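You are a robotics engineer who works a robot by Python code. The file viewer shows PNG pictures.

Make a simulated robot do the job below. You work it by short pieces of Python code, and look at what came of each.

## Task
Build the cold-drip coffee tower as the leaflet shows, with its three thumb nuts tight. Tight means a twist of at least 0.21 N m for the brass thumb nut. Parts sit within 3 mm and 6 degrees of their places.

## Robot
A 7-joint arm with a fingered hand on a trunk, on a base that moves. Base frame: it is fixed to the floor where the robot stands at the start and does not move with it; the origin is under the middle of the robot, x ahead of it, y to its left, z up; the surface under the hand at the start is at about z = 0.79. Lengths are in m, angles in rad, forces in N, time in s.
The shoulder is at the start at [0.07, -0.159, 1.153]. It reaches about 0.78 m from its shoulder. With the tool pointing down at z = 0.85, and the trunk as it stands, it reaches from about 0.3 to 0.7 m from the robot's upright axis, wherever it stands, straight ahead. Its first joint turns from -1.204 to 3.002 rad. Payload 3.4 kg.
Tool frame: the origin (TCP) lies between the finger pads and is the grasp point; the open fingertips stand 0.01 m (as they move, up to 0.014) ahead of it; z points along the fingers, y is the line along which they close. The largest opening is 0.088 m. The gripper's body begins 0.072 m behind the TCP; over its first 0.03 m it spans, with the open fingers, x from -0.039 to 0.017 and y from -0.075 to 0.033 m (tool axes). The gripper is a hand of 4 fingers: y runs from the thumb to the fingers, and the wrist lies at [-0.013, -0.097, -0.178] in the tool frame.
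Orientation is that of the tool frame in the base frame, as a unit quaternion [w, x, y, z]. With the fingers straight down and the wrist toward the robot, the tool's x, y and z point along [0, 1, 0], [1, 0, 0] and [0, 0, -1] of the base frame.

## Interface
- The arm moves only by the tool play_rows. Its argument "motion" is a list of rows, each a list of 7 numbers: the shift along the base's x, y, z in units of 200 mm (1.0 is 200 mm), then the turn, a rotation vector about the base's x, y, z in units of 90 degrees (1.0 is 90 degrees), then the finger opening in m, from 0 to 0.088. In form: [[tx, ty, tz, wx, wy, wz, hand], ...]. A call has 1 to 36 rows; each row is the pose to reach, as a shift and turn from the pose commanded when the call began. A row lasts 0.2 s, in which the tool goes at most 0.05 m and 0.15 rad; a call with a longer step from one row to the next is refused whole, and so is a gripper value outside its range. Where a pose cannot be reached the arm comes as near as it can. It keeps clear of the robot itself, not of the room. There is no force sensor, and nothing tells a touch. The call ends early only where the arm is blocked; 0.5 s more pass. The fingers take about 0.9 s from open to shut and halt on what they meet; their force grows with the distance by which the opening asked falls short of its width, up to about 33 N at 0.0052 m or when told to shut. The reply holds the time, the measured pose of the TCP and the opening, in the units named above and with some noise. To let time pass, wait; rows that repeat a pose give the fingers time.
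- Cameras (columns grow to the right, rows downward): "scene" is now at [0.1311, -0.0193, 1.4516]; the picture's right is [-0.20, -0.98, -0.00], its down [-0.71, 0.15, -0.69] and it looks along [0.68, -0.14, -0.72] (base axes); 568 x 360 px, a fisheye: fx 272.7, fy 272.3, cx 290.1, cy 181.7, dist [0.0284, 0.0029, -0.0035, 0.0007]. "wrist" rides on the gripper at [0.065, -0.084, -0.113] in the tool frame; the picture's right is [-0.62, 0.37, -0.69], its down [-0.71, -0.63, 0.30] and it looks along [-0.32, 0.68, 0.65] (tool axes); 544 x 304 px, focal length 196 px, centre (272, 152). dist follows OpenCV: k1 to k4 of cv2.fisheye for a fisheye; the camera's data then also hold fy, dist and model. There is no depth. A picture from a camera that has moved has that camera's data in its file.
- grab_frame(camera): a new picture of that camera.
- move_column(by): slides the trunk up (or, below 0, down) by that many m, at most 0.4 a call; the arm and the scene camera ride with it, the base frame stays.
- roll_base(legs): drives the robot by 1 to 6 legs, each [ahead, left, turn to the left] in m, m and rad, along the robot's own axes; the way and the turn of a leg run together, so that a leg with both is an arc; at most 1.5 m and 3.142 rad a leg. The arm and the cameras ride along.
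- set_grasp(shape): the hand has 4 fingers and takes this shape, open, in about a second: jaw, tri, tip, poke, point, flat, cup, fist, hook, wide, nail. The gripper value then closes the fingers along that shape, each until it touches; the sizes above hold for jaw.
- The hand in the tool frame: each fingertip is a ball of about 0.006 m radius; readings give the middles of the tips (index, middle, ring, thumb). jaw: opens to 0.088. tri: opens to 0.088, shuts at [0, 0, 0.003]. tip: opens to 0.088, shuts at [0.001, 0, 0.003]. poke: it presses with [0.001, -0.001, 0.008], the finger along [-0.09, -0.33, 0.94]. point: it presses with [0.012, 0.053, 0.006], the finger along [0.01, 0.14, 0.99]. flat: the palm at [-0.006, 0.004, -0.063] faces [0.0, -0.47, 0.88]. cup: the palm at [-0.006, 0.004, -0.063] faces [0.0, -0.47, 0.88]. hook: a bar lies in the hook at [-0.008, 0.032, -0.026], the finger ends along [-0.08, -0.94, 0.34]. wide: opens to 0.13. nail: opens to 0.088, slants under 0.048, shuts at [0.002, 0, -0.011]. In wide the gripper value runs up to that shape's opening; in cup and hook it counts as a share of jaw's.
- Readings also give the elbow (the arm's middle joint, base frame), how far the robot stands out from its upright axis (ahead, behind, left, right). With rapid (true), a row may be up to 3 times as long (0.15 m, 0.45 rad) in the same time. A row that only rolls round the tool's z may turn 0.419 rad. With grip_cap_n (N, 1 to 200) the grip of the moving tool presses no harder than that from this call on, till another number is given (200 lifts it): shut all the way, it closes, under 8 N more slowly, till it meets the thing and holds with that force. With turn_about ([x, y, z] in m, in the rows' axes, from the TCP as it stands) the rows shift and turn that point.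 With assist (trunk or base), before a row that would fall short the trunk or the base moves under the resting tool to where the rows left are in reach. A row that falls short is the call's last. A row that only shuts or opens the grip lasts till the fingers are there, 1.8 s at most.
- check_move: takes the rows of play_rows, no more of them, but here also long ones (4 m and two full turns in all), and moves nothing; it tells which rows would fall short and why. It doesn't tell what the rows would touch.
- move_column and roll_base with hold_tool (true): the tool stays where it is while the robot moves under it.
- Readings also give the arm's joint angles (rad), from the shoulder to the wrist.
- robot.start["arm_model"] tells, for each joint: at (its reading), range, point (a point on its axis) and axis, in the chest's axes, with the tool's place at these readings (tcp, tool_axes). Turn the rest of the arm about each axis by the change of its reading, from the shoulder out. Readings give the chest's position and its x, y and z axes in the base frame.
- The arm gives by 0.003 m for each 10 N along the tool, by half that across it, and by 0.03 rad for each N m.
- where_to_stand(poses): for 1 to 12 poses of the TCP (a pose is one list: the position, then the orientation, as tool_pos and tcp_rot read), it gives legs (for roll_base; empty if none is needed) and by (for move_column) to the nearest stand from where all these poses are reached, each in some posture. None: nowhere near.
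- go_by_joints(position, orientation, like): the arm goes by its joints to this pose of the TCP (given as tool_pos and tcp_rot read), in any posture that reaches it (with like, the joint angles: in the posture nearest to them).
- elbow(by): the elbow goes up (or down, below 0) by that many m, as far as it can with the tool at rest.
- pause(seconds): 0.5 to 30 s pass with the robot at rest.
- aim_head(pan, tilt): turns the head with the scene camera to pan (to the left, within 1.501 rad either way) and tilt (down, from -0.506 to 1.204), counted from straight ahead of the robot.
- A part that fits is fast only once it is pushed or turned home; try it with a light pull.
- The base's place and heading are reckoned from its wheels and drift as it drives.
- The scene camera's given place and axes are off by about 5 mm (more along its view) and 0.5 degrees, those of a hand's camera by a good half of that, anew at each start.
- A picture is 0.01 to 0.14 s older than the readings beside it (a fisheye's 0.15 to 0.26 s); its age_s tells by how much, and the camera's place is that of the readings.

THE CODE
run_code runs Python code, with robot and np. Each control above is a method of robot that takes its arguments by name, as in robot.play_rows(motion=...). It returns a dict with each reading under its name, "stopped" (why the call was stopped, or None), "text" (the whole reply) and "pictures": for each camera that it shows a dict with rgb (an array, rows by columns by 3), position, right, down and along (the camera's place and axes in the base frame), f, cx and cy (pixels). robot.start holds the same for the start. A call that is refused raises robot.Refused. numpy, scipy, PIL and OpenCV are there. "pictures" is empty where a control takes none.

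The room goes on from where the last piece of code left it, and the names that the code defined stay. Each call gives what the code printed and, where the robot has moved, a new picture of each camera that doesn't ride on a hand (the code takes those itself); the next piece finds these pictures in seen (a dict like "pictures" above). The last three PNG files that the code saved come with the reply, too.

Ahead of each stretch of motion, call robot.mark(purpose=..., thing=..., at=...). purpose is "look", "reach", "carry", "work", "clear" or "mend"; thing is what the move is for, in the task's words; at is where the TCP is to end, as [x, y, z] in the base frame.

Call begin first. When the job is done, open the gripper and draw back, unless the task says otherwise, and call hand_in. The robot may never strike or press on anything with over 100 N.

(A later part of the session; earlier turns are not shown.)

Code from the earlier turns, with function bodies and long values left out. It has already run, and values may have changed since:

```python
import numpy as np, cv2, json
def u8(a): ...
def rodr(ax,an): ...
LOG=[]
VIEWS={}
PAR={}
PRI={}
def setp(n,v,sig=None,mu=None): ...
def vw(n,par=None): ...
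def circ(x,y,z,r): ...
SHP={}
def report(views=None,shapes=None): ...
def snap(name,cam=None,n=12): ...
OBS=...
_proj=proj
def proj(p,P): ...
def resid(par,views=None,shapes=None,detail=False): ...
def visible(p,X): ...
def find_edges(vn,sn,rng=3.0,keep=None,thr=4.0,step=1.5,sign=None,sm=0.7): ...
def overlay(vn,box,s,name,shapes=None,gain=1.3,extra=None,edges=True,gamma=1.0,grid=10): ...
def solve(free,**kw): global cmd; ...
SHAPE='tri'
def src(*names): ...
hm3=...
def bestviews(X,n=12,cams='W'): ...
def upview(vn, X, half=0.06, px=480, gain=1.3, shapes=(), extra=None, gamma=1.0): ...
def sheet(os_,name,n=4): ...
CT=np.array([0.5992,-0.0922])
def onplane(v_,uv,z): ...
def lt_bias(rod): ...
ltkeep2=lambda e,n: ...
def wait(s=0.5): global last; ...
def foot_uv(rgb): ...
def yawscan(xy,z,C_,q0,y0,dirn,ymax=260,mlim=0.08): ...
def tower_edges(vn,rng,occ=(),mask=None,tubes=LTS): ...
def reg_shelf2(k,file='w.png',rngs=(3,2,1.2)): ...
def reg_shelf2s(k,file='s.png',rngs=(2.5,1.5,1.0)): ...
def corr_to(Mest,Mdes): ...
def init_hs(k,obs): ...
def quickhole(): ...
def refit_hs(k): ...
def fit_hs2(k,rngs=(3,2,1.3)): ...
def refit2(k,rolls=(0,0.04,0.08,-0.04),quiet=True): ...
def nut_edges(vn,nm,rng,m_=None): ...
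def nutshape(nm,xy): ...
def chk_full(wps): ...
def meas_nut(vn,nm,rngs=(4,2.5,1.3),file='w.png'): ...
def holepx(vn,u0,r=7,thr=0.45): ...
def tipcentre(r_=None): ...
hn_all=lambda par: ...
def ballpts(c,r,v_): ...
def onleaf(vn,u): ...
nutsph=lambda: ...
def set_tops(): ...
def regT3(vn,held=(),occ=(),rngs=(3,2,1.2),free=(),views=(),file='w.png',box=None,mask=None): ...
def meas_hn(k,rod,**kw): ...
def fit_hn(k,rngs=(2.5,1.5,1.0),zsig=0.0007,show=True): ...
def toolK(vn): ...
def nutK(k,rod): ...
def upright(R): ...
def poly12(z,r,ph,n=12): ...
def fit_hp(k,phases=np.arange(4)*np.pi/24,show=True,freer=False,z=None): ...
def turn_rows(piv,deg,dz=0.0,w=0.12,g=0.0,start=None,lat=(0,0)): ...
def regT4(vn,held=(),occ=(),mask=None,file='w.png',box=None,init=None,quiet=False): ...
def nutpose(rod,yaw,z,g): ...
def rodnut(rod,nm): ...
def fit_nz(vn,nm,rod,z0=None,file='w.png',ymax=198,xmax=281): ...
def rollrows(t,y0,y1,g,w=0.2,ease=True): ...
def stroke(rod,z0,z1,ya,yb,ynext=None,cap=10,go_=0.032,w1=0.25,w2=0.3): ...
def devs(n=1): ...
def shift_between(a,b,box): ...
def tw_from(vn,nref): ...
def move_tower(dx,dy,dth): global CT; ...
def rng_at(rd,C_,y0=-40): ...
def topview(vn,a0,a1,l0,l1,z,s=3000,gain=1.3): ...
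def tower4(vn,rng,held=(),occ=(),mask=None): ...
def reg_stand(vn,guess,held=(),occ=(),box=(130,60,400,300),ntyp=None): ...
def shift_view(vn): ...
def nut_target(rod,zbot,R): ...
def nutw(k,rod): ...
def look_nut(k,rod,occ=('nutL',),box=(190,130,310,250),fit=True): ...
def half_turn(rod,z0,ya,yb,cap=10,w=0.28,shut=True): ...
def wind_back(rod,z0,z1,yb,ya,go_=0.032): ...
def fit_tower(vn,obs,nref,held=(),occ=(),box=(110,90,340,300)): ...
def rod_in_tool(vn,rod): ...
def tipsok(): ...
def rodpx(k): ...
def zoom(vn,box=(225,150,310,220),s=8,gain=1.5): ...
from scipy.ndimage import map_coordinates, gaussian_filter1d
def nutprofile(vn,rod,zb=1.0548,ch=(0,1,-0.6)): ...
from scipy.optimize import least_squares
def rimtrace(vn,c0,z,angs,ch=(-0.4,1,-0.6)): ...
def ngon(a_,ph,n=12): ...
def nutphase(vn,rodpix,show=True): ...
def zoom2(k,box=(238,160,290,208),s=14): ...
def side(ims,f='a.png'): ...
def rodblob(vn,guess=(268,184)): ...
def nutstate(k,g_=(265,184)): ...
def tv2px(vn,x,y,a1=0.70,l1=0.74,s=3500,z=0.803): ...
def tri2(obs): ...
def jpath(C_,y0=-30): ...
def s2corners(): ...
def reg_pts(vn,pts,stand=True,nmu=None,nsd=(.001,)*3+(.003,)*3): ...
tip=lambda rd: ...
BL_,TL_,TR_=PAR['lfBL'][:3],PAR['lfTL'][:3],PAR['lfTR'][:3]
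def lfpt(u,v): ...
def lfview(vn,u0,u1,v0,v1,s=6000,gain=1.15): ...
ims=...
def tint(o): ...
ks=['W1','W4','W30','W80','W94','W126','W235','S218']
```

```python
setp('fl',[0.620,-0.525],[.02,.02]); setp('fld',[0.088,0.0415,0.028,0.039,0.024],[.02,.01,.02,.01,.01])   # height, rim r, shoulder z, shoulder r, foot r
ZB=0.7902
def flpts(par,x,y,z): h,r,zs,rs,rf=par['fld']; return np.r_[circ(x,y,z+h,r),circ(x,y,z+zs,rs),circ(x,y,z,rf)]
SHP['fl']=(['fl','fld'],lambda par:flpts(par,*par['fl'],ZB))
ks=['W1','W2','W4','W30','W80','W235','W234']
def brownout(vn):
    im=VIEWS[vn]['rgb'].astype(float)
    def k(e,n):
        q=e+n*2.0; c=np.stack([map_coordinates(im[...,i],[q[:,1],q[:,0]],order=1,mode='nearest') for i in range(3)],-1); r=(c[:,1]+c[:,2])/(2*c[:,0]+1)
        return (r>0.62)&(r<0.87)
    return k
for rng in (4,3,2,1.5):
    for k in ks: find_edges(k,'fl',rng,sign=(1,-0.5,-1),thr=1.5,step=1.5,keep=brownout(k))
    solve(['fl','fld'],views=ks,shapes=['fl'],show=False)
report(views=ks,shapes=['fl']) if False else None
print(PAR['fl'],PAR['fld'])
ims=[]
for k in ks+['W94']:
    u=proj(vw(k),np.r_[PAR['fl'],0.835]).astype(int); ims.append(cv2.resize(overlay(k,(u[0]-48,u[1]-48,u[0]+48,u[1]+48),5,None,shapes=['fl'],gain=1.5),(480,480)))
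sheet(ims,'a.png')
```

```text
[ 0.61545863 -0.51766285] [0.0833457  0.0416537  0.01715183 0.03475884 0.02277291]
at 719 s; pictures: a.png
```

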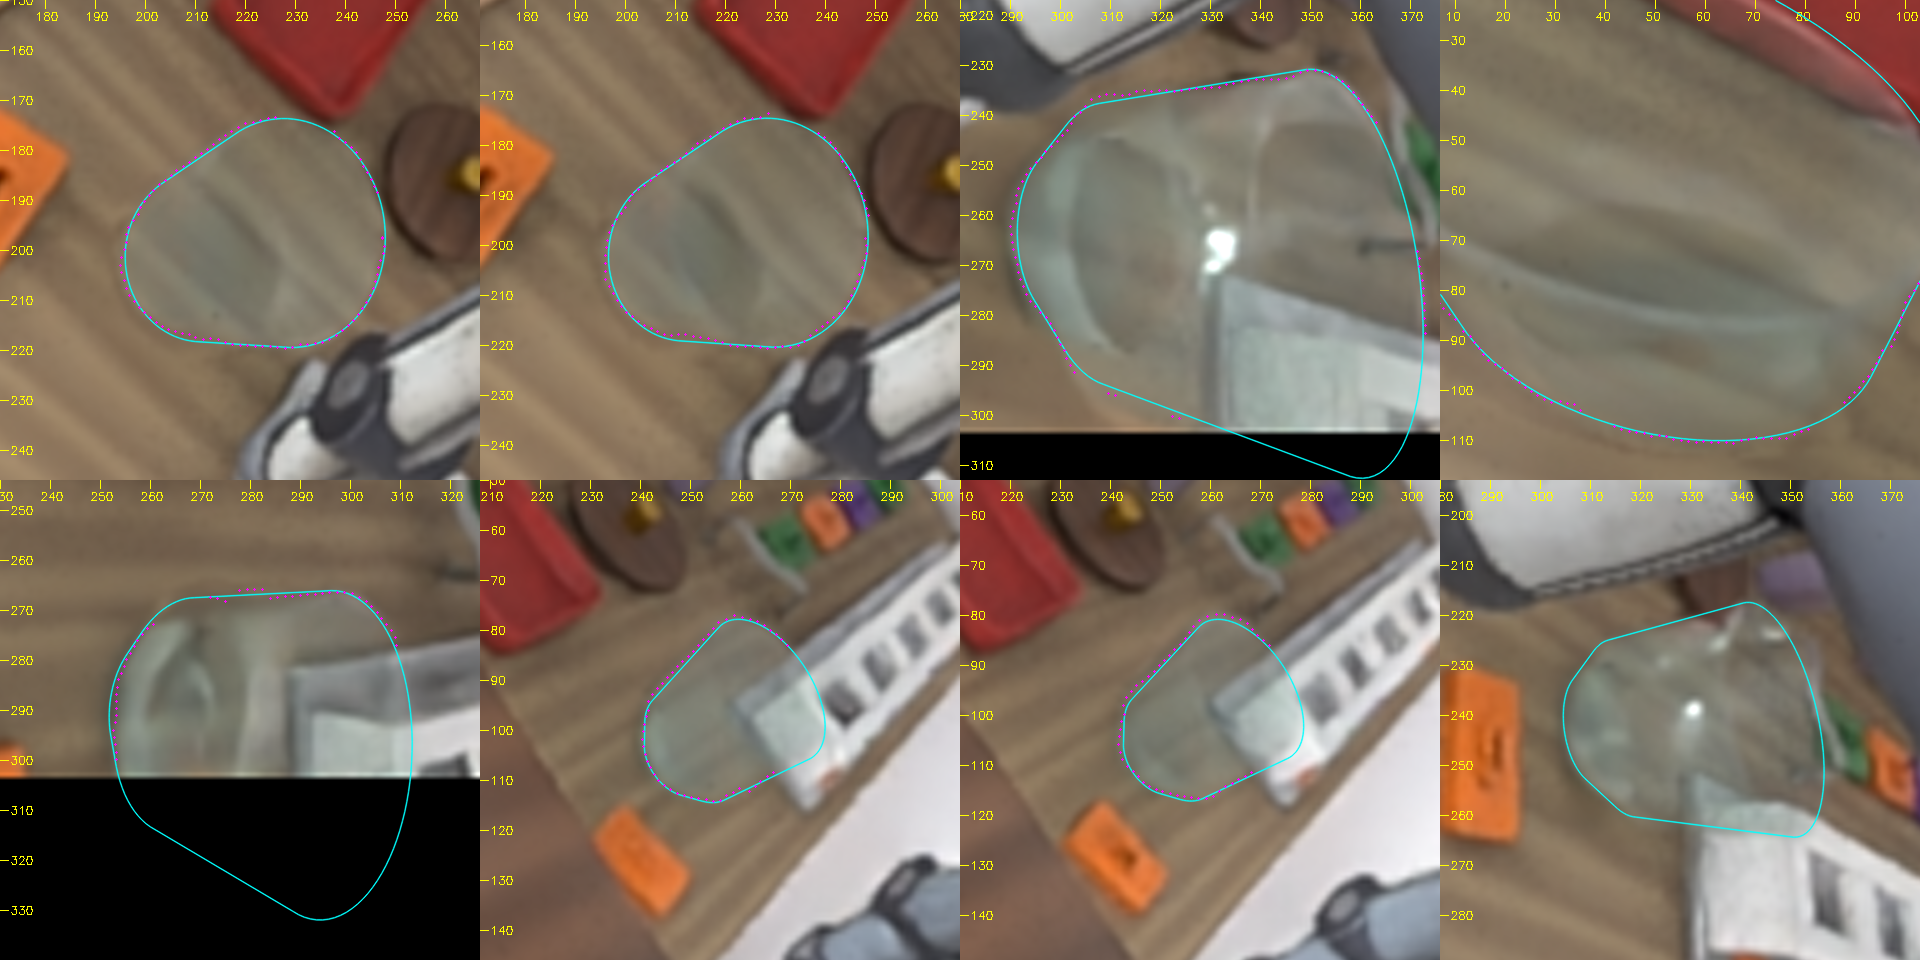

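```python
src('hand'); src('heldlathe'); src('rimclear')
print({k:PAR[k].round(4) for k in ('fun','cork','car','cupd','lid','lknob','vknob','hcar','hfun','hc')})
prev=None
for r_,c_ in LOG:
    if c_[2]<0.01 and r_['opening']>0.045 and (prev is None or abs(r_['opening']-prev)>0.006 ):
        print(round(r_['time'],1),r_['shape'],r_['opening'],(np.array(r_['fingertips'])*1000).round(1).tolist(),c_[0].round(3))
    prev=r_['opening']
print(set(r_['shape'] for r_,c_ in LOG))
```

```text
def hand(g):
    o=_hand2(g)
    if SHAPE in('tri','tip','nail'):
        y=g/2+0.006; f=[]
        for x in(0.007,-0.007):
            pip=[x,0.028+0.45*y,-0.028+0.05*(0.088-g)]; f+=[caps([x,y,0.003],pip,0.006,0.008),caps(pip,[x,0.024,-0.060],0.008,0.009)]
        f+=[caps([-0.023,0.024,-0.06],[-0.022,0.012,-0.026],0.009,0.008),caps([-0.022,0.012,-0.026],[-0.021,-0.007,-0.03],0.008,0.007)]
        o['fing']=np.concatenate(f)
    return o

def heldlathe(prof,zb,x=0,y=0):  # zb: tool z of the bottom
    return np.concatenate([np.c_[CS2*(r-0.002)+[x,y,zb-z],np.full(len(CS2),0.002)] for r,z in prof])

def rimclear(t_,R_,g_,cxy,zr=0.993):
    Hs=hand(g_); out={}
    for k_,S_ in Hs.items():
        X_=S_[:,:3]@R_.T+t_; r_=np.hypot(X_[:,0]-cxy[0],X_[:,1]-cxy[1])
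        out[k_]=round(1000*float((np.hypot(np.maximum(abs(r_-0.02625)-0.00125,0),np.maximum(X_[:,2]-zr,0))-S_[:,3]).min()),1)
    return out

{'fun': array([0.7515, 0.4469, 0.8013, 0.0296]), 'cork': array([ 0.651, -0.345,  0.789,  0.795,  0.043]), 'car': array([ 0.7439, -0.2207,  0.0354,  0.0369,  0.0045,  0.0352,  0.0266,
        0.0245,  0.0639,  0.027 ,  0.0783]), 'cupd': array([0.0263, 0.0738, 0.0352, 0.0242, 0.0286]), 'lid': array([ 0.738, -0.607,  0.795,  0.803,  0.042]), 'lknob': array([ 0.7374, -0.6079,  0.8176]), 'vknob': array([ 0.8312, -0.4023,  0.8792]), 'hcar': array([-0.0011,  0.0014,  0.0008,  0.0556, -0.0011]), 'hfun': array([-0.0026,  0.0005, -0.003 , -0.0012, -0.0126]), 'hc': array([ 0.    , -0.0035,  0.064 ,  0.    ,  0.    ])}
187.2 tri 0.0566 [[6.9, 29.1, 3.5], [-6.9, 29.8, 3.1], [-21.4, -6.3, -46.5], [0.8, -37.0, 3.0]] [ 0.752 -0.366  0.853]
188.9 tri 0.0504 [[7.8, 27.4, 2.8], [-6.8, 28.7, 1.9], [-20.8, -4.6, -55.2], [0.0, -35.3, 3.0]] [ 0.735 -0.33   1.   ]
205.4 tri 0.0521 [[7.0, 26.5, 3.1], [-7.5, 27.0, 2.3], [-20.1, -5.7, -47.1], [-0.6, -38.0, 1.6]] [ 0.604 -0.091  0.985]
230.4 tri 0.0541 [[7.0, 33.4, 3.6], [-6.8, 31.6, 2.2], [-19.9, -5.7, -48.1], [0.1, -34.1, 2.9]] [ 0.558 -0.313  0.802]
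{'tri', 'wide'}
at 719 s; pictures: none, as the robot has not moved
```

```python
for r_,c_ in LOG:
    if r_['shape']=='wide' or (r_['opening']>0.06 and r_['time']<260):
        print(round(r_['time'],1),r_['shape'],'g',round(c_[2],3),r_['opening'],(np.array(r_['fingertips'])*1000).round(0).tolist(),c_[0].round(3))
print(SHAPE); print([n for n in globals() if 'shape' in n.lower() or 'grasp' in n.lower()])
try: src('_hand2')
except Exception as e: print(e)
```

```text
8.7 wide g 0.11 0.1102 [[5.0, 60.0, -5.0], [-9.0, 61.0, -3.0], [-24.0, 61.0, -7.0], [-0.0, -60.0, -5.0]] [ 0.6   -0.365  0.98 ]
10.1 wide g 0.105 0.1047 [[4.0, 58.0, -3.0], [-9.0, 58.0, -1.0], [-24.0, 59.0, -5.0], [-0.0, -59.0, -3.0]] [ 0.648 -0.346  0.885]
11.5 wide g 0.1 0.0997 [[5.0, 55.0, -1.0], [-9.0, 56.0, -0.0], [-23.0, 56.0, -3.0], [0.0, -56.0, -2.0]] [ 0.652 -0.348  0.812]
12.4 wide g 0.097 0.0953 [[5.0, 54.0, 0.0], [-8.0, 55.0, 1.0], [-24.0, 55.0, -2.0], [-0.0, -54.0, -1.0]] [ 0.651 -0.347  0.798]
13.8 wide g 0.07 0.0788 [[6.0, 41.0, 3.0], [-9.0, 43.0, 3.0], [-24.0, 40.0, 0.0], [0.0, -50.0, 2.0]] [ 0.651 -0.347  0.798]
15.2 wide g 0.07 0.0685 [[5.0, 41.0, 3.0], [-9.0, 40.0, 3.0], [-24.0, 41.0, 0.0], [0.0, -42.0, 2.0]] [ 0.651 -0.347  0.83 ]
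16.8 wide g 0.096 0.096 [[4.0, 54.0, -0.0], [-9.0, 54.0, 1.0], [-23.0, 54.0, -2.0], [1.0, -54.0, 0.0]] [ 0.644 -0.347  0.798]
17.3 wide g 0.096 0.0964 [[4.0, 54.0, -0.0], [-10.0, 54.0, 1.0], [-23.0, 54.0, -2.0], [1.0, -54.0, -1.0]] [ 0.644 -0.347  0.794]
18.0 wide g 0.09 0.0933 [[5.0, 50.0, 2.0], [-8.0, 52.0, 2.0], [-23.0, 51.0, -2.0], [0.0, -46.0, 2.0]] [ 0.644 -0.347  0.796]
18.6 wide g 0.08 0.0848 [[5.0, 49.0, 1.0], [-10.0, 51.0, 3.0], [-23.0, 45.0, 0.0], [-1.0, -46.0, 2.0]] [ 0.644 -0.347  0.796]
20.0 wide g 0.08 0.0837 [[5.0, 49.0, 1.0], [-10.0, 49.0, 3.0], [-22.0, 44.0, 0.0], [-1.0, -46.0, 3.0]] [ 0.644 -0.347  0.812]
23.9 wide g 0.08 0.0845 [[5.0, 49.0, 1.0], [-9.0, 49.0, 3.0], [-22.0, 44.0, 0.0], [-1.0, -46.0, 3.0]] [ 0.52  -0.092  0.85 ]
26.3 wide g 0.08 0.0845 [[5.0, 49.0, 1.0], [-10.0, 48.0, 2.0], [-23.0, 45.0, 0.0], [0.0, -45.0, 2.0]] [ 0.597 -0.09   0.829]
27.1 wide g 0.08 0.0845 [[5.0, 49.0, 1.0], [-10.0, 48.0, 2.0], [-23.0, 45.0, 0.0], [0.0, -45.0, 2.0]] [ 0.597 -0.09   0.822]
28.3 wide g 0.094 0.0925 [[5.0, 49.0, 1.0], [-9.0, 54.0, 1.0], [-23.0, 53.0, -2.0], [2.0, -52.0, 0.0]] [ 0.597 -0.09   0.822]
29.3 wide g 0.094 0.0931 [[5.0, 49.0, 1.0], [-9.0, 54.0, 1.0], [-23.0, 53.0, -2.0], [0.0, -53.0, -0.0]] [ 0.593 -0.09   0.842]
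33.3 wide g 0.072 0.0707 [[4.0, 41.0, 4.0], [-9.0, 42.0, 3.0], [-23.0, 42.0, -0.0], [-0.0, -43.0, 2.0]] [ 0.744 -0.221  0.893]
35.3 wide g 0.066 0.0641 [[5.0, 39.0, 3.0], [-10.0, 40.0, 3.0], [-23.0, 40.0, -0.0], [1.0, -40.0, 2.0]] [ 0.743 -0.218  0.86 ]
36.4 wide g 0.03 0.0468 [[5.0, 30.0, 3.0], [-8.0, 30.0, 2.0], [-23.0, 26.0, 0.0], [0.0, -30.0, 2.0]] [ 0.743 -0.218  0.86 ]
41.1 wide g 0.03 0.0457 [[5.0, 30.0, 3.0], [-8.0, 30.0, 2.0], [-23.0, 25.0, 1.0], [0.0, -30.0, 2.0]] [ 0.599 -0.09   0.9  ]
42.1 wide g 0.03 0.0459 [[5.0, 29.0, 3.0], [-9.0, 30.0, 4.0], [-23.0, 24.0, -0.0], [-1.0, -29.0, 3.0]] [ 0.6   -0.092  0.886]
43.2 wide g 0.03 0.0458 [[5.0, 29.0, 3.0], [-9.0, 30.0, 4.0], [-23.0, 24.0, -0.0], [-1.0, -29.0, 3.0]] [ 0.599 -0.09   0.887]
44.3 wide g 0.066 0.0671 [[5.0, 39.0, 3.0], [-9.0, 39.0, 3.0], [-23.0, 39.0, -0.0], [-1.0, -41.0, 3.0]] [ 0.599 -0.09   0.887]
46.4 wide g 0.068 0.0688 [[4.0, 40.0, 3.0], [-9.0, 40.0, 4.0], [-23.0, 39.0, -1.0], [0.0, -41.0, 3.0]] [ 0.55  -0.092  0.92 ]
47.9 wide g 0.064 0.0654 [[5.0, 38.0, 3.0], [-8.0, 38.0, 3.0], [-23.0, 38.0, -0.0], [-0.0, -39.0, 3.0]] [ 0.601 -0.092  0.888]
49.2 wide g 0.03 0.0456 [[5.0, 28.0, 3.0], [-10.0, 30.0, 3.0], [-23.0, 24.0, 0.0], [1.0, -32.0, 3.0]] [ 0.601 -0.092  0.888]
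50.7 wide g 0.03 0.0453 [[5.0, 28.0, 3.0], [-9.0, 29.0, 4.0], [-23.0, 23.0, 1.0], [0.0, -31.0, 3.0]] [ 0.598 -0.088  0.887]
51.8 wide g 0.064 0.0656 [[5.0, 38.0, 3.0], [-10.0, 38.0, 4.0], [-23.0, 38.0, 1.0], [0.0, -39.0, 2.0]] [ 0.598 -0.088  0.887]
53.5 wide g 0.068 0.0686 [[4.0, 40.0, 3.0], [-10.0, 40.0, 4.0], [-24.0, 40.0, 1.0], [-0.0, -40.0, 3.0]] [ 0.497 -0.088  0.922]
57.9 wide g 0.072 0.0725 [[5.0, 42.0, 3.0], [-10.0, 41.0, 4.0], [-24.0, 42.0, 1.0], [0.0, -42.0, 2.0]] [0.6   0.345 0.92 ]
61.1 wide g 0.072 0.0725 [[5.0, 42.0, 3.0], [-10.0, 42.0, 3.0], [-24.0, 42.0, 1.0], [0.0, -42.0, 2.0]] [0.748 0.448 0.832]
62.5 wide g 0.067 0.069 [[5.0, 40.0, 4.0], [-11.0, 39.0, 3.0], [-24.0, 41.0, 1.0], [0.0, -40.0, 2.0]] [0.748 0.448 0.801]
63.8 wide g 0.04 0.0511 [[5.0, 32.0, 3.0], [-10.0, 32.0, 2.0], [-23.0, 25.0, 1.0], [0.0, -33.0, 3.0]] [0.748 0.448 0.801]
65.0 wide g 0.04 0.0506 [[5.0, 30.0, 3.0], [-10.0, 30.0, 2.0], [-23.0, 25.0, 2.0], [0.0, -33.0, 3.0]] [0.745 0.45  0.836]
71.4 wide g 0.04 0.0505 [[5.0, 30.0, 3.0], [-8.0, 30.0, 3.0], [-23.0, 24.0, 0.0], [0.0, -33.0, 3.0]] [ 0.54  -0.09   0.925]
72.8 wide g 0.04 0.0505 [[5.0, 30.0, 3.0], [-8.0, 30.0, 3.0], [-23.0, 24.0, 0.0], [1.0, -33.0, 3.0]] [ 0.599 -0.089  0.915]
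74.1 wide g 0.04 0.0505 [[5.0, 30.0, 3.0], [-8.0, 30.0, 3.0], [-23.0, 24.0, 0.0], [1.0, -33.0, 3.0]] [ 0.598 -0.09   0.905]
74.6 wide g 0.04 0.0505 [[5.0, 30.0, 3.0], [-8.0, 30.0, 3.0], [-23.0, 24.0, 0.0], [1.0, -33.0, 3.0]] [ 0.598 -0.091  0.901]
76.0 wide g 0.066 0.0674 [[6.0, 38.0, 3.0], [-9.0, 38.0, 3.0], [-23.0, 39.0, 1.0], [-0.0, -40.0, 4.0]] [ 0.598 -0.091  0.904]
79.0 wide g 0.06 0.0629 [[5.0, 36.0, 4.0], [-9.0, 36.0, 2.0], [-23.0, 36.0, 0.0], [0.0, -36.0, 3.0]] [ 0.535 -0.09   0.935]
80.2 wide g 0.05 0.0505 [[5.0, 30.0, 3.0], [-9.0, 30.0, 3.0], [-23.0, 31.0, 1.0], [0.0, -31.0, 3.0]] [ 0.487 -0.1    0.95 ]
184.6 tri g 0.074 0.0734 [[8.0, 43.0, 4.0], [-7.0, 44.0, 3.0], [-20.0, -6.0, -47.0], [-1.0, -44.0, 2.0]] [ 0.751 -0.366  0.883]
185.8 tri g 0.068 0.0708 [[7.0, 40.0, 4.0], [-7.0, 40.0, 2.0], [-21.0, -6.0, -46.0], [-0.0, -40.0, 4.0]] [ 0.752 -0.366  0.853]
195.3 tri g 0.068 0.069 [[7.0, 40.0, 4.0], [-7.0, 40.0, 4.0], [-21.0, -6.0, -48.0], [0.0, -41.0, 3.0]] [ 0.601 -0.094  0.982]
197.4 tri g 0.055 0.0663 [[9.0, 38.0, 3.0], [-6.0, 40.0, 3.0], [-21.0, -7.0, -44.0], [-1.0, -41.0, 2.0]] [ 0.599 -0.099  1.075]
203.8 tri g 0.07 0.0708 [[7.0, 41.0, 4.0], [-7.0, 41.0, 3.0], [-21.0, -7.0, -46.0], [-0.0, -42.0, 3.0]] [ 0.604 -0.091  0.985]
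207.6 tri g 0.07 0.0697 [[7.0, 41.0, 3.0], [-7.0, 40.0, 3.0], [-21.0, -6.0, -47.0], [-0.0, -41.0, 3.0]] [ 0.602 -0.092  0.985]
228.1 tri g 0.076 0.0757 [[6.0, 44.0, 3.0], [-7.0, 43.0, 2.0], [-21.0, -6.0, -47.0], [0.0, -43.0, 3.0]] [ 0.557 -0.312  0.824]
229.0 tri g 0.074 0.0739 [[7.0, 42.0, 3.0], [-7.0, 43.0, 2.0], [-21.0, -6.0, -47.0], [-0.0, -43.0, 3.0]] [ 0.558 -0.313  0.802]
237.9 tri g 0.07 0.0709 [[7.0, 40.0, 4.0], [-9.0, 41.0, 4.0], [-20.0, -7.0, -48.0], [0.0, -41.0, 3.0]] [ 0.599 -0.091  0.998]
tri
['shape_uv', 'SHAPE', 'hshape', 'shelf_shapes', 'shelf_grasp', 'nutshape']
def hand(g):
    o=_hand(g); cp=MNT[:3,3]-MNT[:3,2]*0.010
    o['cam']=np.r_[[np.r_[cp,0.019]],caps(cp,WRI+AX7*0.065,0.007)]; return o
at 719 s; pictures: none, as the robot has not moved
```

```python
regT4('W233',occ=['nB','nL','nR'],quiet=True,file=None,init=[-0.003,-0.003,0.001,-0.002,0.004,-0.005]); regT4('W232',occ=['nB','nL','nR'],quiet=True,file=None,init=PAR['n_W222'])
PAR['nz'][:]=1.055; sc_=s2corners(); nref_=np.array([-0.0035,-0.003,0.001,-0.002,0.004,-0.005])
Tw=fit_tower('W235',[(tip('rodR'),(272.6,189.2)),(tip('rodB'),(131.0,116.5)),(sc_['BR'],(204.5,82.3))],nref_,occ=['nB','nL','nR'],box=(100,50,340,300)); print(CT,np.degrees(PAR['s2'][5]))
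```

```text
inl [np.int64(430), np.int64(394)] n [-3.9 -1.1 -1.3  0.3  3.3 -6.7] tool-cmd [ 4.8  5.1 -3.1]
inl [np.int64(508), np.int64(483)] n [-3.6 -2.   0.3  6.6  1.5 -7.8] tool-cmd [ 2.1  4.6 -2.1]
first [-6.4 -6.8] -3.65 [ 4.5 -0.  -2.7  0.1  2.9 -1.4]
inl [np.int64(475), np.int64(317)] n [-1.9 -3.3  2.3 -4.6  5.8 -5.3] tool-cmd [ 1.1  1.4 -2.4]
W235 rodL [ 1.3  1.6 -0.5] CT [ 1.6  1.7 -0.5] deg [-0.01 -0.14  0.12]
[ 0.59628687 -0.10415436] -8.296194725174292
at 719 s; pictures: w.png
```

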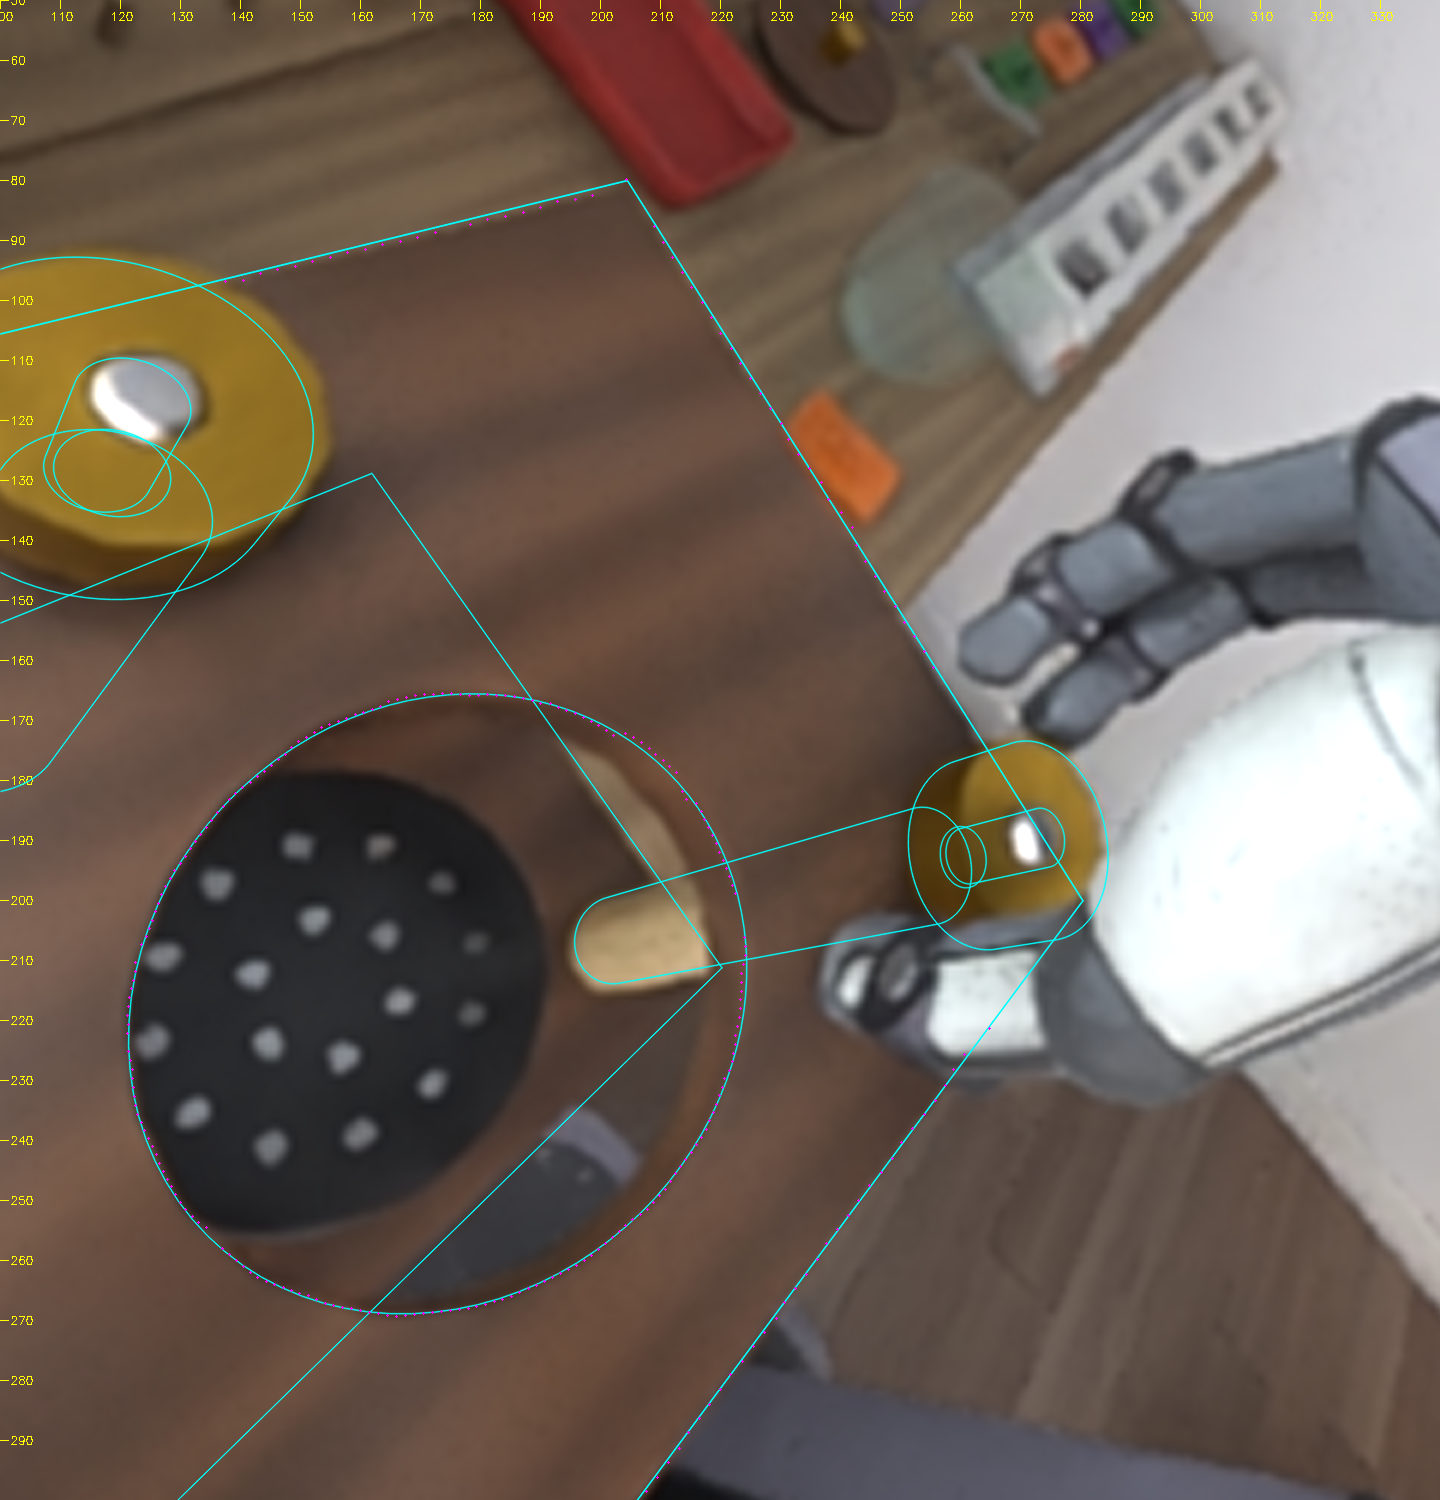

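```python
move_tower(0.0008,0.0024,0.0); regT4('W235',occ=['nB','nL','nR'],quiet=True,file=None,init=nref_)
for k,rd in (('nutL','rodL'),('nutB','rodB'),('nutR','rodR')): OBS[k]=(PAR[rd][0],PAR[rd][1],0.014,1.068)
for k,rd in (('ltrodL','rodL'),('ltrodB','rodB'),('ltrodR','rodR')): OBS[k]=(PAR[rd][0],PAR[rd][1],0.009,1.043)
P_=SHP['s2.top'][1](PAR); OBS['shelfB']=(P_[:,0].min(),P_[:,0].max(),P_[:,1].min(),P_[:,1].max(),1.043,1.052); OBS['shelfA']=OBS['shelfB'][:4]+(0.934,0.943)
OBS['flask']=(PAR['fl'][0],PAR['fl'][1],0.0417,ZB+0.0835)
dots=np.array([PAR['dotA%d'%i][:3] for i in range(18)]); print(PAR['svA'].round(4),PAR['cA'].round(4),CT,SHP['s2.big'][1](PAR).mean(0),dots.mean(0))
o_=overlay('W235',(110,160,230,280),10,'a.png',shapes=['svA','s2.big'],extra=dots,gain=1.6)
```

```text
inl [np.int64(471), np.int64(453)] n [-3.7 -2.5  0.2 -4.4  8.9 -4.8] tool-cmd [ 1.9  3.9 -2.3]
[ 0.5966 -0.1011  1.0032  0.0063 -0.0015 -0.1312] [ 0.596  -0.1003  0.9189 -0.0013  0.0016] [ 0.59708687 -0.10175436] [ 0.59793708 -0.10139775  1.05133496] [ 0.59662411 -0.10107168  1.00318106]
at 719 s; pictures: a.png
```

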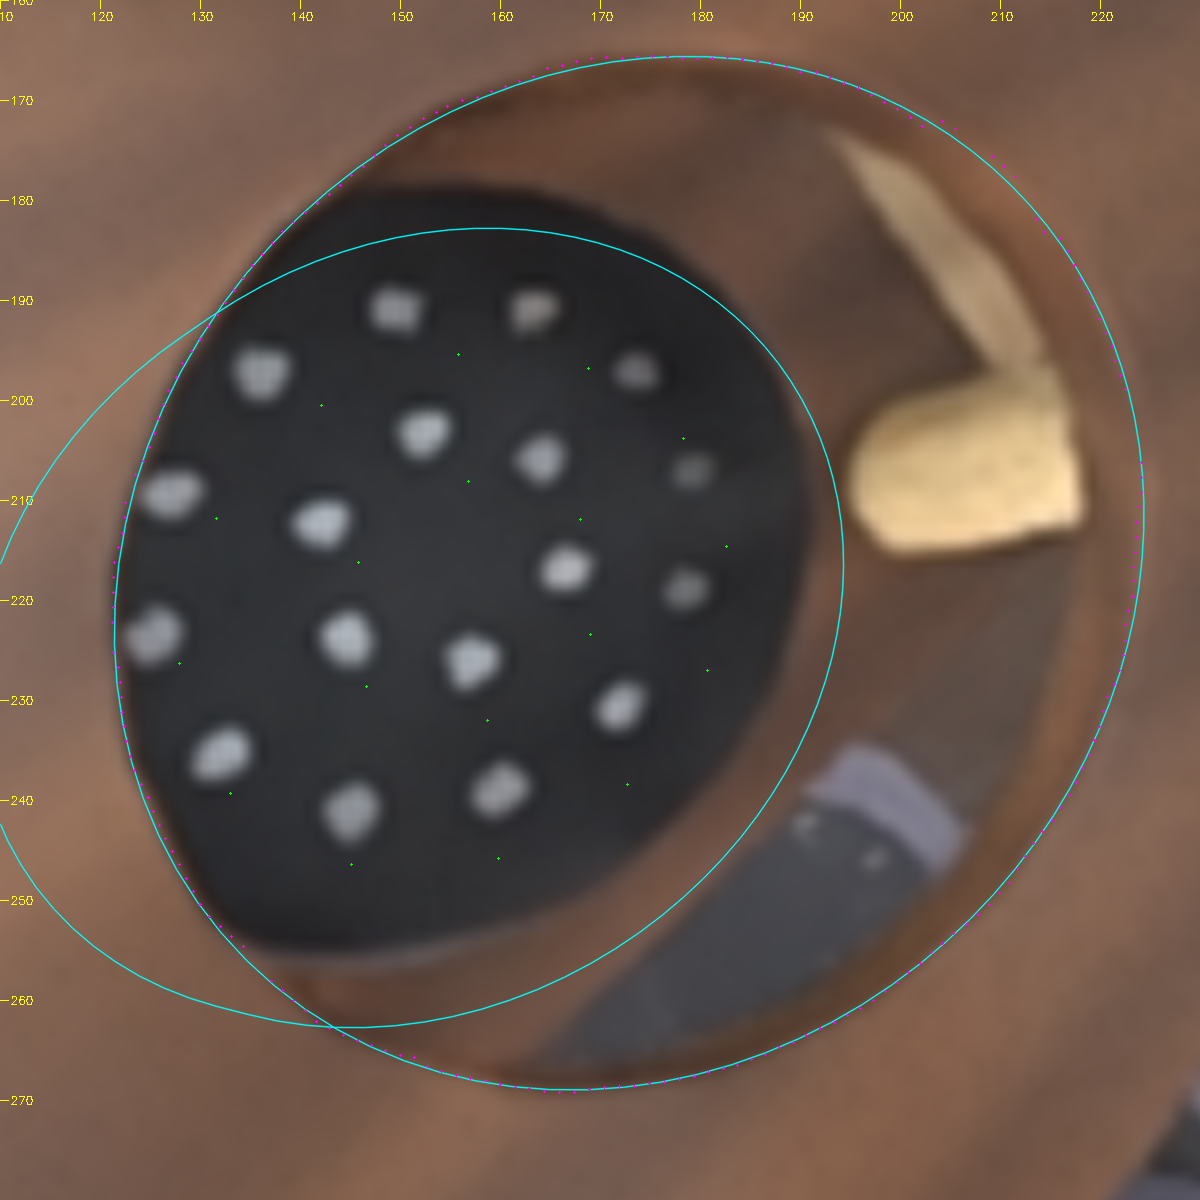

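```python
from scipy.ndimage import gaussian_filter, maximum_filter
def sievedots(vn,z=1.0032,show=False):
    v_=vw(vn); im=VIEWS[vn]['rgb'].astype(float).mean(2); hc=SHP['s2.big'][1](PAR).mean(0)
    d_=gaussian_filter(im,1.0)-gaussian_filter(im,3.0); bg=gaussian_filter(im,3.0); sat=VIEWS[vn]['rgb'][...,0]-VIEWS[vn]['rgb'][...,2]
    ys,xs=np.nonzero((d_==maximum_filter(d_,5))&(d_>2.5)&(gaussian_filter(sat,2)<6)); out=[]
    for x,y in zip(xs,ys):
        if not(3<x<540 and 3<y<300): continue
        w_=np.clip(d_[y-2:y+3,x-2:x+3],0,None); yy,xx=np.mgrid[-2:3,-2:3]; u=(x+(w_*xx).sum()/w_.sum(),y+(w_*yy).sum()/w_.sum()); P=onplane(v_,[u],z)[0]
        Pt=onplane(v_,[u],1.047)[0]
        if np.linalg.norm(P[:2]-hc[:2])<0.027 and np.linalg.norm(Pt[:2]-hc[:2])<0.028: out.append(P[:2]-hc[:2])
    return np.array(out)
pat=dots[:,:2]-dots[:,:2].mean(0); print((np.hypot(*pat.T)*1000).round(1),np.degrees(np.arctan2(pat[:,1],pat[:,0])).round(0))
def fitpat(Q,c0=(0,0)):
    best_=None
    for th in np.radians(np.arange(-30,31,10)):
      for c1 in ((0,0),(.003,0),(-.003,0),(0,.003),(0,-.003)):
        f=lambda p:np.linalg.norm((Q[:,None]-(pat@rodr([0,0,1],p[2])[:2,:2].T+p[:2])[None]),axis=2).min(1)*1000
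        r=least_squares(f,[c1[0],c1[1],th],loss='soft_l1',f_scale=0.5,x_scale=[.001,.001,.05])
        if best_ is None or r.cost<best_.cost: best_=r
    return best_
for k in ('W235','W234','W233','W232'):
    if k!='W235': regT4(k,occ=['nB','nL','nR'],quiet=True,file=None,init=PAR['n_W235']) if False else None
Q=sievedots('W235'); r=fitpat(Q); print('W235',len(Q),(r.x[:2]*1000).round(1),np.degrees(r.x[2]).round(1),'rms %.2f'%np.sqrt(np.mean(r.fun**2)))
```

```text
[ 9.  9.  9.  9.  9.  9. 19. 19. 19. 19. 19. 19. 19. 19. 19. 19. 19. 19.] [  22.   82.  142. -158.  -98.  -38.   -8.   22.   52.   82.  112.  142.
  172. -158. -128.  -98.  -68.  -38.]
W235 18 [ 3.3 -1. ] 6.9 rms 0.29
at 719 s; pictures: none, as the robot has not moved
```

```python
print(PAR['shd'],PAR['cupd'],PAR['cA'],PAR['sw'],SHP['sw.big'][1](PAR).mean(0),np.ptp(SHP['sw.big'][1](PAR),axis=0),np.ptp(SHP['s2.big'][1](PAR),axis=0))
for s_ in ('cupA','cupAf','svA','fun3T','fun3B','fun3H','car2B','car2R','cork3','ring'):
    X=SHP[s_][1](PAR); zs=np.unique(X[:,2].round(3)); c_=X[:,:2].mean(0); print(s_,c_.round(4),[(round(float(z),3),round(float(np.linalg.norm(X[np.abs(X[:,2]-z)<0.0006,:2]-c_,axis=1).mean()),4)) for z in zs][:8])
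ks=[k for k in VIEWS if k[0]=='W' and k[1:].isdigit() and int(k[1:])>=152]
good=[]
for k in ks:
    v_=vw(k); c_=v_['position']; hc=np.array([0.600,-0.097,1.047]); 
    d=hc-c_; Xs=hc+d*((1.003-1.047)/d[2]); u=proj(v_,hc)
    if np.linalg.norm(Xs[:2]-hc[:2])<0.04 and visible(v_,hc[None])[0] and 10<u[0]<300 and 10<u[1]<294: good.append(k)
print(good)
```

```text
[-0.04993477  0.075       0.07514525  0.02985202  0.009       0.00437939] [0.02631847 0.07378101 0.03524315 0.02416215 0.02859269] [ 0.59602387 -0.10029076  0.91888838 -0.00133827  0.0016028 ] [ 0.59708687 -0.10175436  0.943       0.          0.         -0.142618  ] [ 0.59708687 -0.10175436  0.943     ] [0.05969994 0.05969994 0.        ] [0.05969809 0.05969733 0.00036678]
cupA [ 0.5961 -0.1002] [(0.919, 0.0263), (0.993, 0.0263)]
cupAf [ 0.5961 -0.1003] [(0.943, 0.0352), (0.947, 0.0352), (0.948, 0.0352)]
svA [ 0.5966 -0.101 ] [(0.994, 0.029), (1.003, 0.029)]
fun3T [ 0.5986 -0.092 ] [(0.905, 0.0294)]
fun3B [ 0.5986 -0.092 ] [(0.894, 0.0285), (0.905, 0.0294)]
fun3H [ 0.5986 -0.092 ] [(0.893, 0.0055)]
car2B [ 0.5986 -0.0919] [(0.819, 0.0356), (0.823, 0.0368), (0.845, 0.0351), (0.882, 0.0246)]
car2R [ 0.5986 -0.0919] [(0.897, 0.027)]
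cork3 [ 0.597  -0.0921] [(0.814, 0.0438), (0.815, 0.0438), (0.816, 0.0438), (0.817, 0.0438)]
ring [ 0.5983 -0.0918] [(0.813, 0.049)]
['W162', 'W163', 'W165', 'W166', 'W182', 'W183', 'W184', 'W186', 'W187', 'W189', 'W190', 'W191', 'W192', 'W193', 'W201', 'W203', 'W206', 'W208', 'W209', 'W218', 'W222', 'W223', 'W227', 'W229', 'W230', 'W231', 'W232', 'W233', 'W234', 'W235']
at 719 s; pictures: none, as the robot has not moved
```

```python
setp('hole',[0.6,-0.1,1.0513],[.02,.02,.0005]); SHP['hole']=(['hole'],lambda par:circ(*par['hole'],0.02985))
def holefit(vn,c0):
    PRI['hole']=(np.r_[c0,1.0513],np.array([.02,.02,.002])); res=[]
    for dx in (-.003,0,.003):
        for dy in (-.003,0,.003):
            PAR['hole'][:]=[c0[0]+dx,c0[1]+dy,1.0513]
            for rng in (3,1.5): n_=find_edges(vn,'hole',rng,keep=hm3,thr=3,step=1.5); solve(['hole'],views=[vn],shapes=['hole'],show=False)
            r_=np.concatenate(list(resid(PAR,[vn],['hole']).values())); res.append((np.sum(np.abs(r_)<1.2),PAR['hole'].copy(),len(r_)))
    res.sort(key=lambda r:-r[0]); PAR['hole'][:]=res[0][1]; find_edges(vn,'hole',1.5,keep=hm3,thr=3); return res[0]
def dots2(vn,hc):
    v_=vw(vn); rgb=VIEWS[vn]['rgb'].astype(float); im=rgb.mean(2); d_=gaussian_filter(im,0.9)-gaussian_filter(im,2.5); sat=gaussian_filter((rgb[...,0]-rgb[...,2])/(im+5),2)
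    ys,xs=np.nonzero((d_==maximum_filter(d_,5))&(d_>2.0)&(sat<0.1)); out=[]; U=[]
    for x,y in zip(xs,ys):
        if not(3<x<540 and 3<y<300) or not hm3(np.array([[x,y]],float),None)[0]: continue
        w_=np.clip(d_[y-2:y+3,x-2:x+3],0,None); yy,xx=np.mgrid[-2:3,-2:3]; u=(x+(w_*xx).sum()/w_.sum(),y+(w_*yy).sum()/w_.sum()); P=onplane(v_,[u],hc[2]-0.0481)[0]; Pt=onplane(v_,[u],hc[2]-0.0045)[0]
        if np.linalg.norm(P[:2]-hc[:2])<0.026 and np.linalg.norm(Pt[:2]-hc[:2])<0.028: out.append(P[:2]-hc[:2]); U.append(P)
    return np.array(out),U
ims=[]
for k,c0 in (('W162',(.599,-.092)),('W165',(.599,-.092)),('W166',(.599,-.092)),('W183',(.599,-.092)),('W187',(.599,-.092)),('W189',(.599,-.092)),('W192',(.602,-.096)),('W209',(.602,-.096)),('W218',(.6035,-.097)),('W222',(.6035,-.097)),('W229',(.602,-.096)),('W232',(.6035,-.097)),('W233',(.6035,-.097)),('W234',(.601,-.098)),('W235',(.598,-.101))):
    try:
        h_=holefit(k,c0); Q,U=dots2(k,PAR['hole']); s_=''
        if len(Q)>=4: r=fitpat(Q); s_='sieve %s rot %.0f rms %.2f'%((r.x[:2]*1000).round(1),np.degrees(r.x[2]),np.sqrt(np.mean(r.fun**2)))
        print(k,'t %.0f'%VIEWS[k]['r']['time'],'hole',PAR['hole'].round(4),h_[0],'/',h_[2],'dots',len(Q),s_)
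        u=proj(vw(k),PAR['hole']).astype(int); ims.append(cv2.resize(overlay(k,(u[0]-65,u[1]-65,u[0]+65,u[1]+65),3,None,shapes=['hole'],extra=U if len(U) else None,gain=1.5,grid=50),(390,390)))
    except Exception as e: print(k,'x',e)
sheet(ims,'a.png',5)
```

```text
W162 t 347 hole [ 0.6014 -0.0938  1.0484] 49 / 52 dots 2 
W165 t 352 hole [ 0.5982 -0.0936  1.0498] 107 / 110 dots 6 sieve [-0.1  2.3] rot 7 rms 0.25
W166 t 353 hole [ 0.5992 -0.0916  1.0518] 114 / 116 dots 6 sieve [0.5 2.1] rot 7 rms 0.44
W183 t 484 hole [ 0.6017 -0.0923  1.0504] 175 / 180 dots 16 sieve [-2.3  1.8] rot 17 rms 0.19
W187 t 541 hole [ 0.6016 -0.0923  1.0509] 179 / 180 dots 15 sieve [-2.7  2.1] rot -43 rms 0.21
W189 t 564 hole [ 0.6013 -0.0922  1.0515] 154 / 154 dots 11 sieve [-3.3  4.9] rot -43 rms 0.23
W192 t 572 hole [ 0.6029 -0.0962  1.0519] 117 / 118 dots 7 sieve [3.9 1.1] rot 13 rms 0.34
W209 t 606 hole [ 0.6015 -0.0945  1.0517] 103 / 107 dots 8 sieve [3.5 1.2] rot -49 rms 0.24
W218 t 630 hole [ 0.6039 -0.0968  1.0508] 92 / 92 dots 4 sieve [ 2.3 -1.5] rot 13 rms 0.54
W222 t 636 hole [ 0.6038 -0.0971  1.0508] 161 / 161 dots 14 sieve [ 1.6 -0.3] rot -49 rms 0.23
W229 t 708 hole [ 0.6009 -0.0986  1.0523] 130 / 133 dots 7 sieve [ 1.1 -0.6] rot 11 rms 0.20
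W232 t 712 hole [ 0.6043 -0.0967  1.0503] 173 / 173 dots 15 sieve [ 2.  -0.2] rot 11 rms 0.24
W233 t 716 hole [ 0.6036 -0.0973  1.0507] 213 / 213 dots 18 sieve [ 2.7 -0.2] rot -50 rms 0.22
W234 t 717 hole [ 0.6005 -0.0992  1.053 ] 217 / 217 dots 18 sieve [ 3.5 -0.3] rot 10 rms 0.24
W235 t 719 hole [ 0.598  -0.1014  1.0516] 209 / 209 dots 18 sieve [ 3.3 -0.9] rot 7 rms 0.32
at 719 s; pictures: a.png
```

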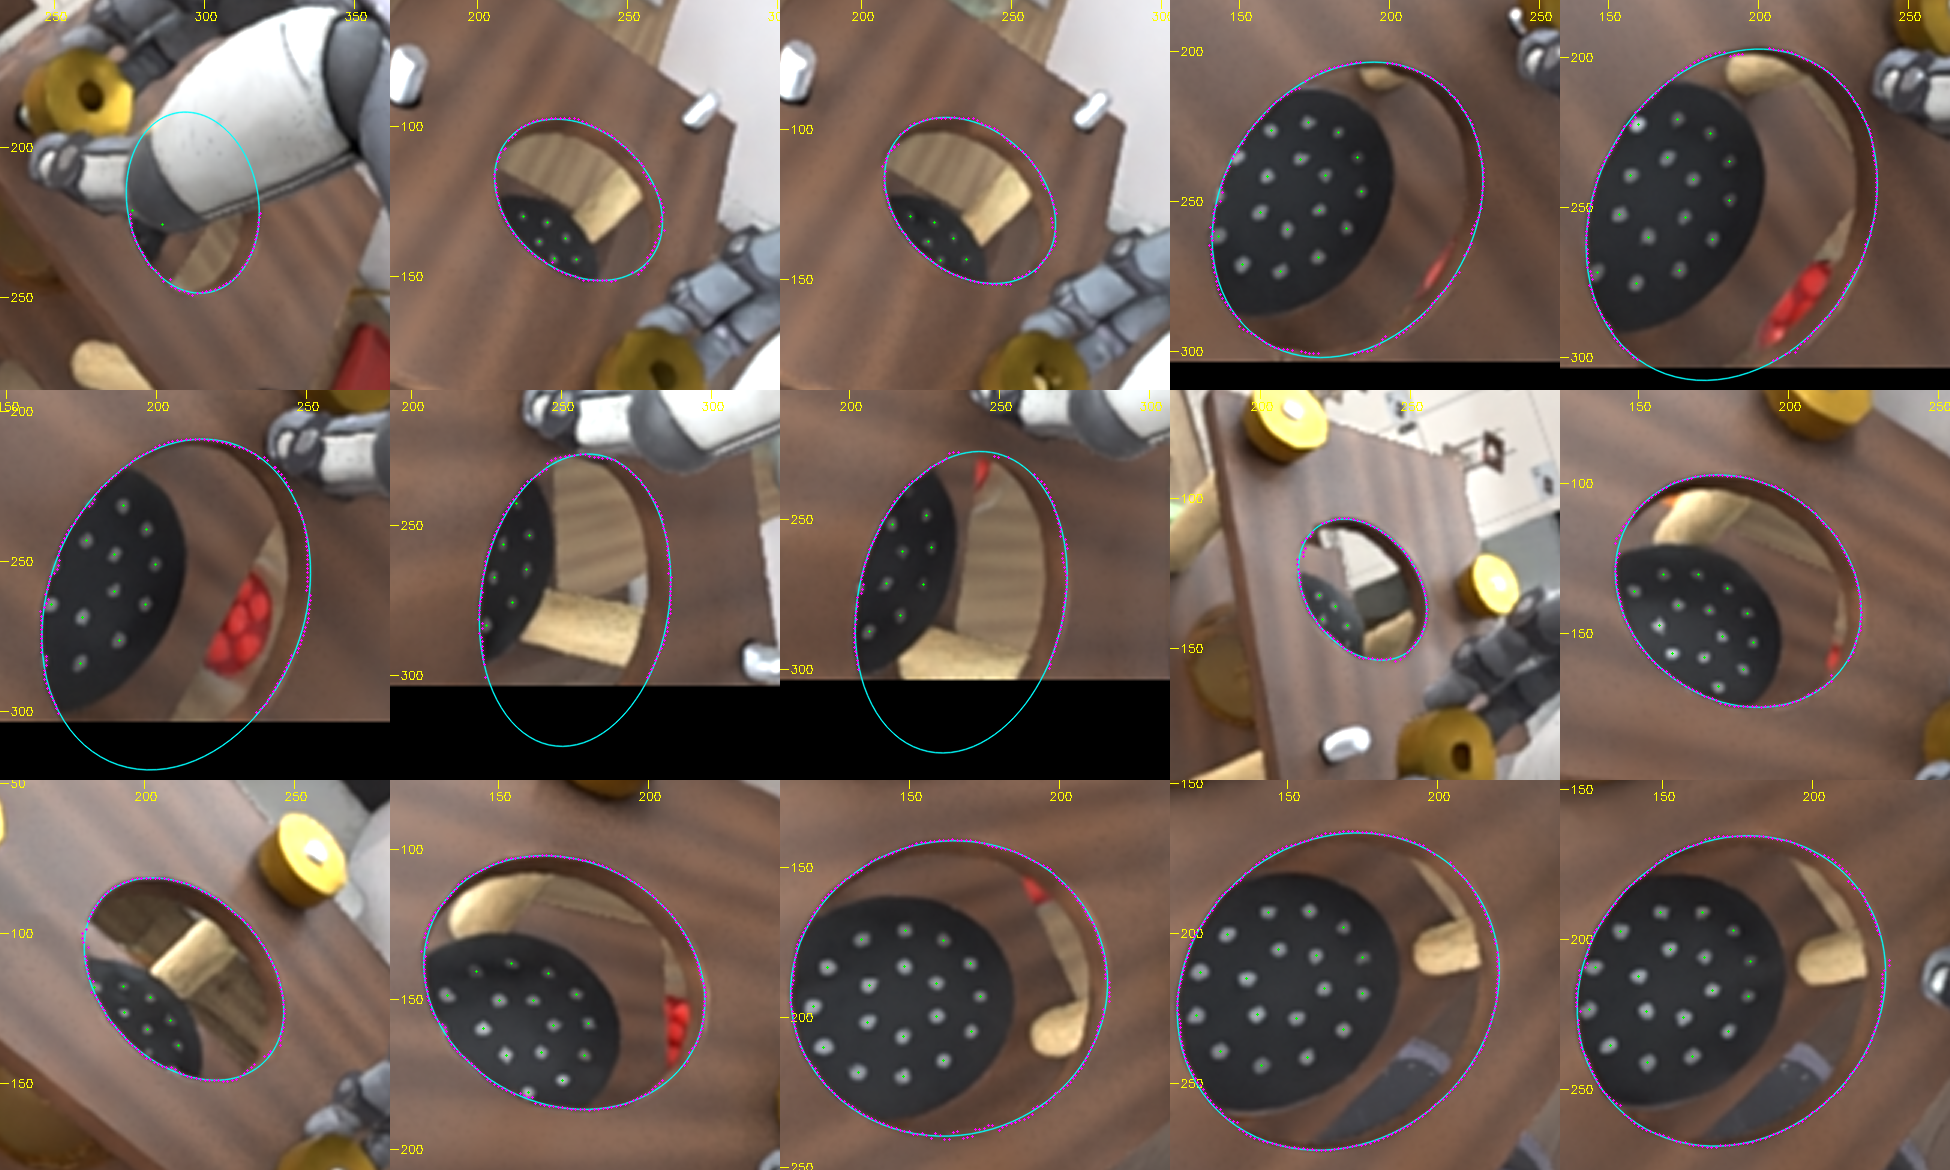

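```python
snap('S236',n=12)
# carry the lower parts' models along with the tower (they were fitted before it moved)
print({k:PAR[k].round(4) for k in ('car2','fun3','cork3','ring','board','funH')})
ims=[upview(k,[0.598,-0.10,0.90],0.11,640,gain=1.5,gamma=0.85) for k in ('S236','W218','W228')]
sheet(ims,'a.png',3)
print(bestviews([0.598,-0.10,0.86],30))
```

```text
{'car2': array([ 5.986e-01, -9.200e-02,  8.187e-01, -8.000e-04,  4.000e-04]), 'fun3': array([ 0.5986, -0.092 ,  0.905 ,  0.    ,  0.    ]), 'cork3': array([ 0.597 , -0.0921,  0.8155, -0.0326, -0.0236]), 'ring': array([ 0.5983, -0.0918,  0.8131,  0.049 ]), 'board': array([ 0.603 , -0.0905,  0.    ,  0.809 ,  0.075 ,  0.085 ]), 'funH': array([0.7925, 0.0055])}
[(0.74, 'W47', 40, 34), (0.78, 'W92', 15, 39), (0.78, 'W93', 15, 39), (0.86, 'W91', 12, 38), (0.87, 'W40', 104, 27), (1.15, 'W18', -35, 49), (1.15, 'W57', 64, 13), (1.16, 'W94', 18, 60), (1.19, 'W85', -61, 60), (1.23, 'W25', -39, 49), (1.25, 'W29', -39, 51), (1.27, 'W84', -77, 63), (1.34, 'W75', -33, 50), (1.35, 'W20', -27, 42), (1.35, 'W82', -72, 65), (1.35, 'W87', -69, 65), (1.35, 'W88', -69, 65), (1.35, 'W89', -68, 65), (1.37, 'W76', -33, 52), (1.37, 'W83', -72, 65), (1.38, 'W73', -32, 52), (1.38, 'W77', -32, 51), (1.38, 'W97', -50, 63), (1.38, 'W98', -50, 63), (1.4, 'W74', -33, 52), (1.43, 'W71', -31, 54), (1.44, 'W105', -73, 65), (1.44, 'W72', -32, 54), (1.47, 'W104', -72, 66), (1.49, 'W70', -29, 56)]
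at 719 s; pictures: a.png
```

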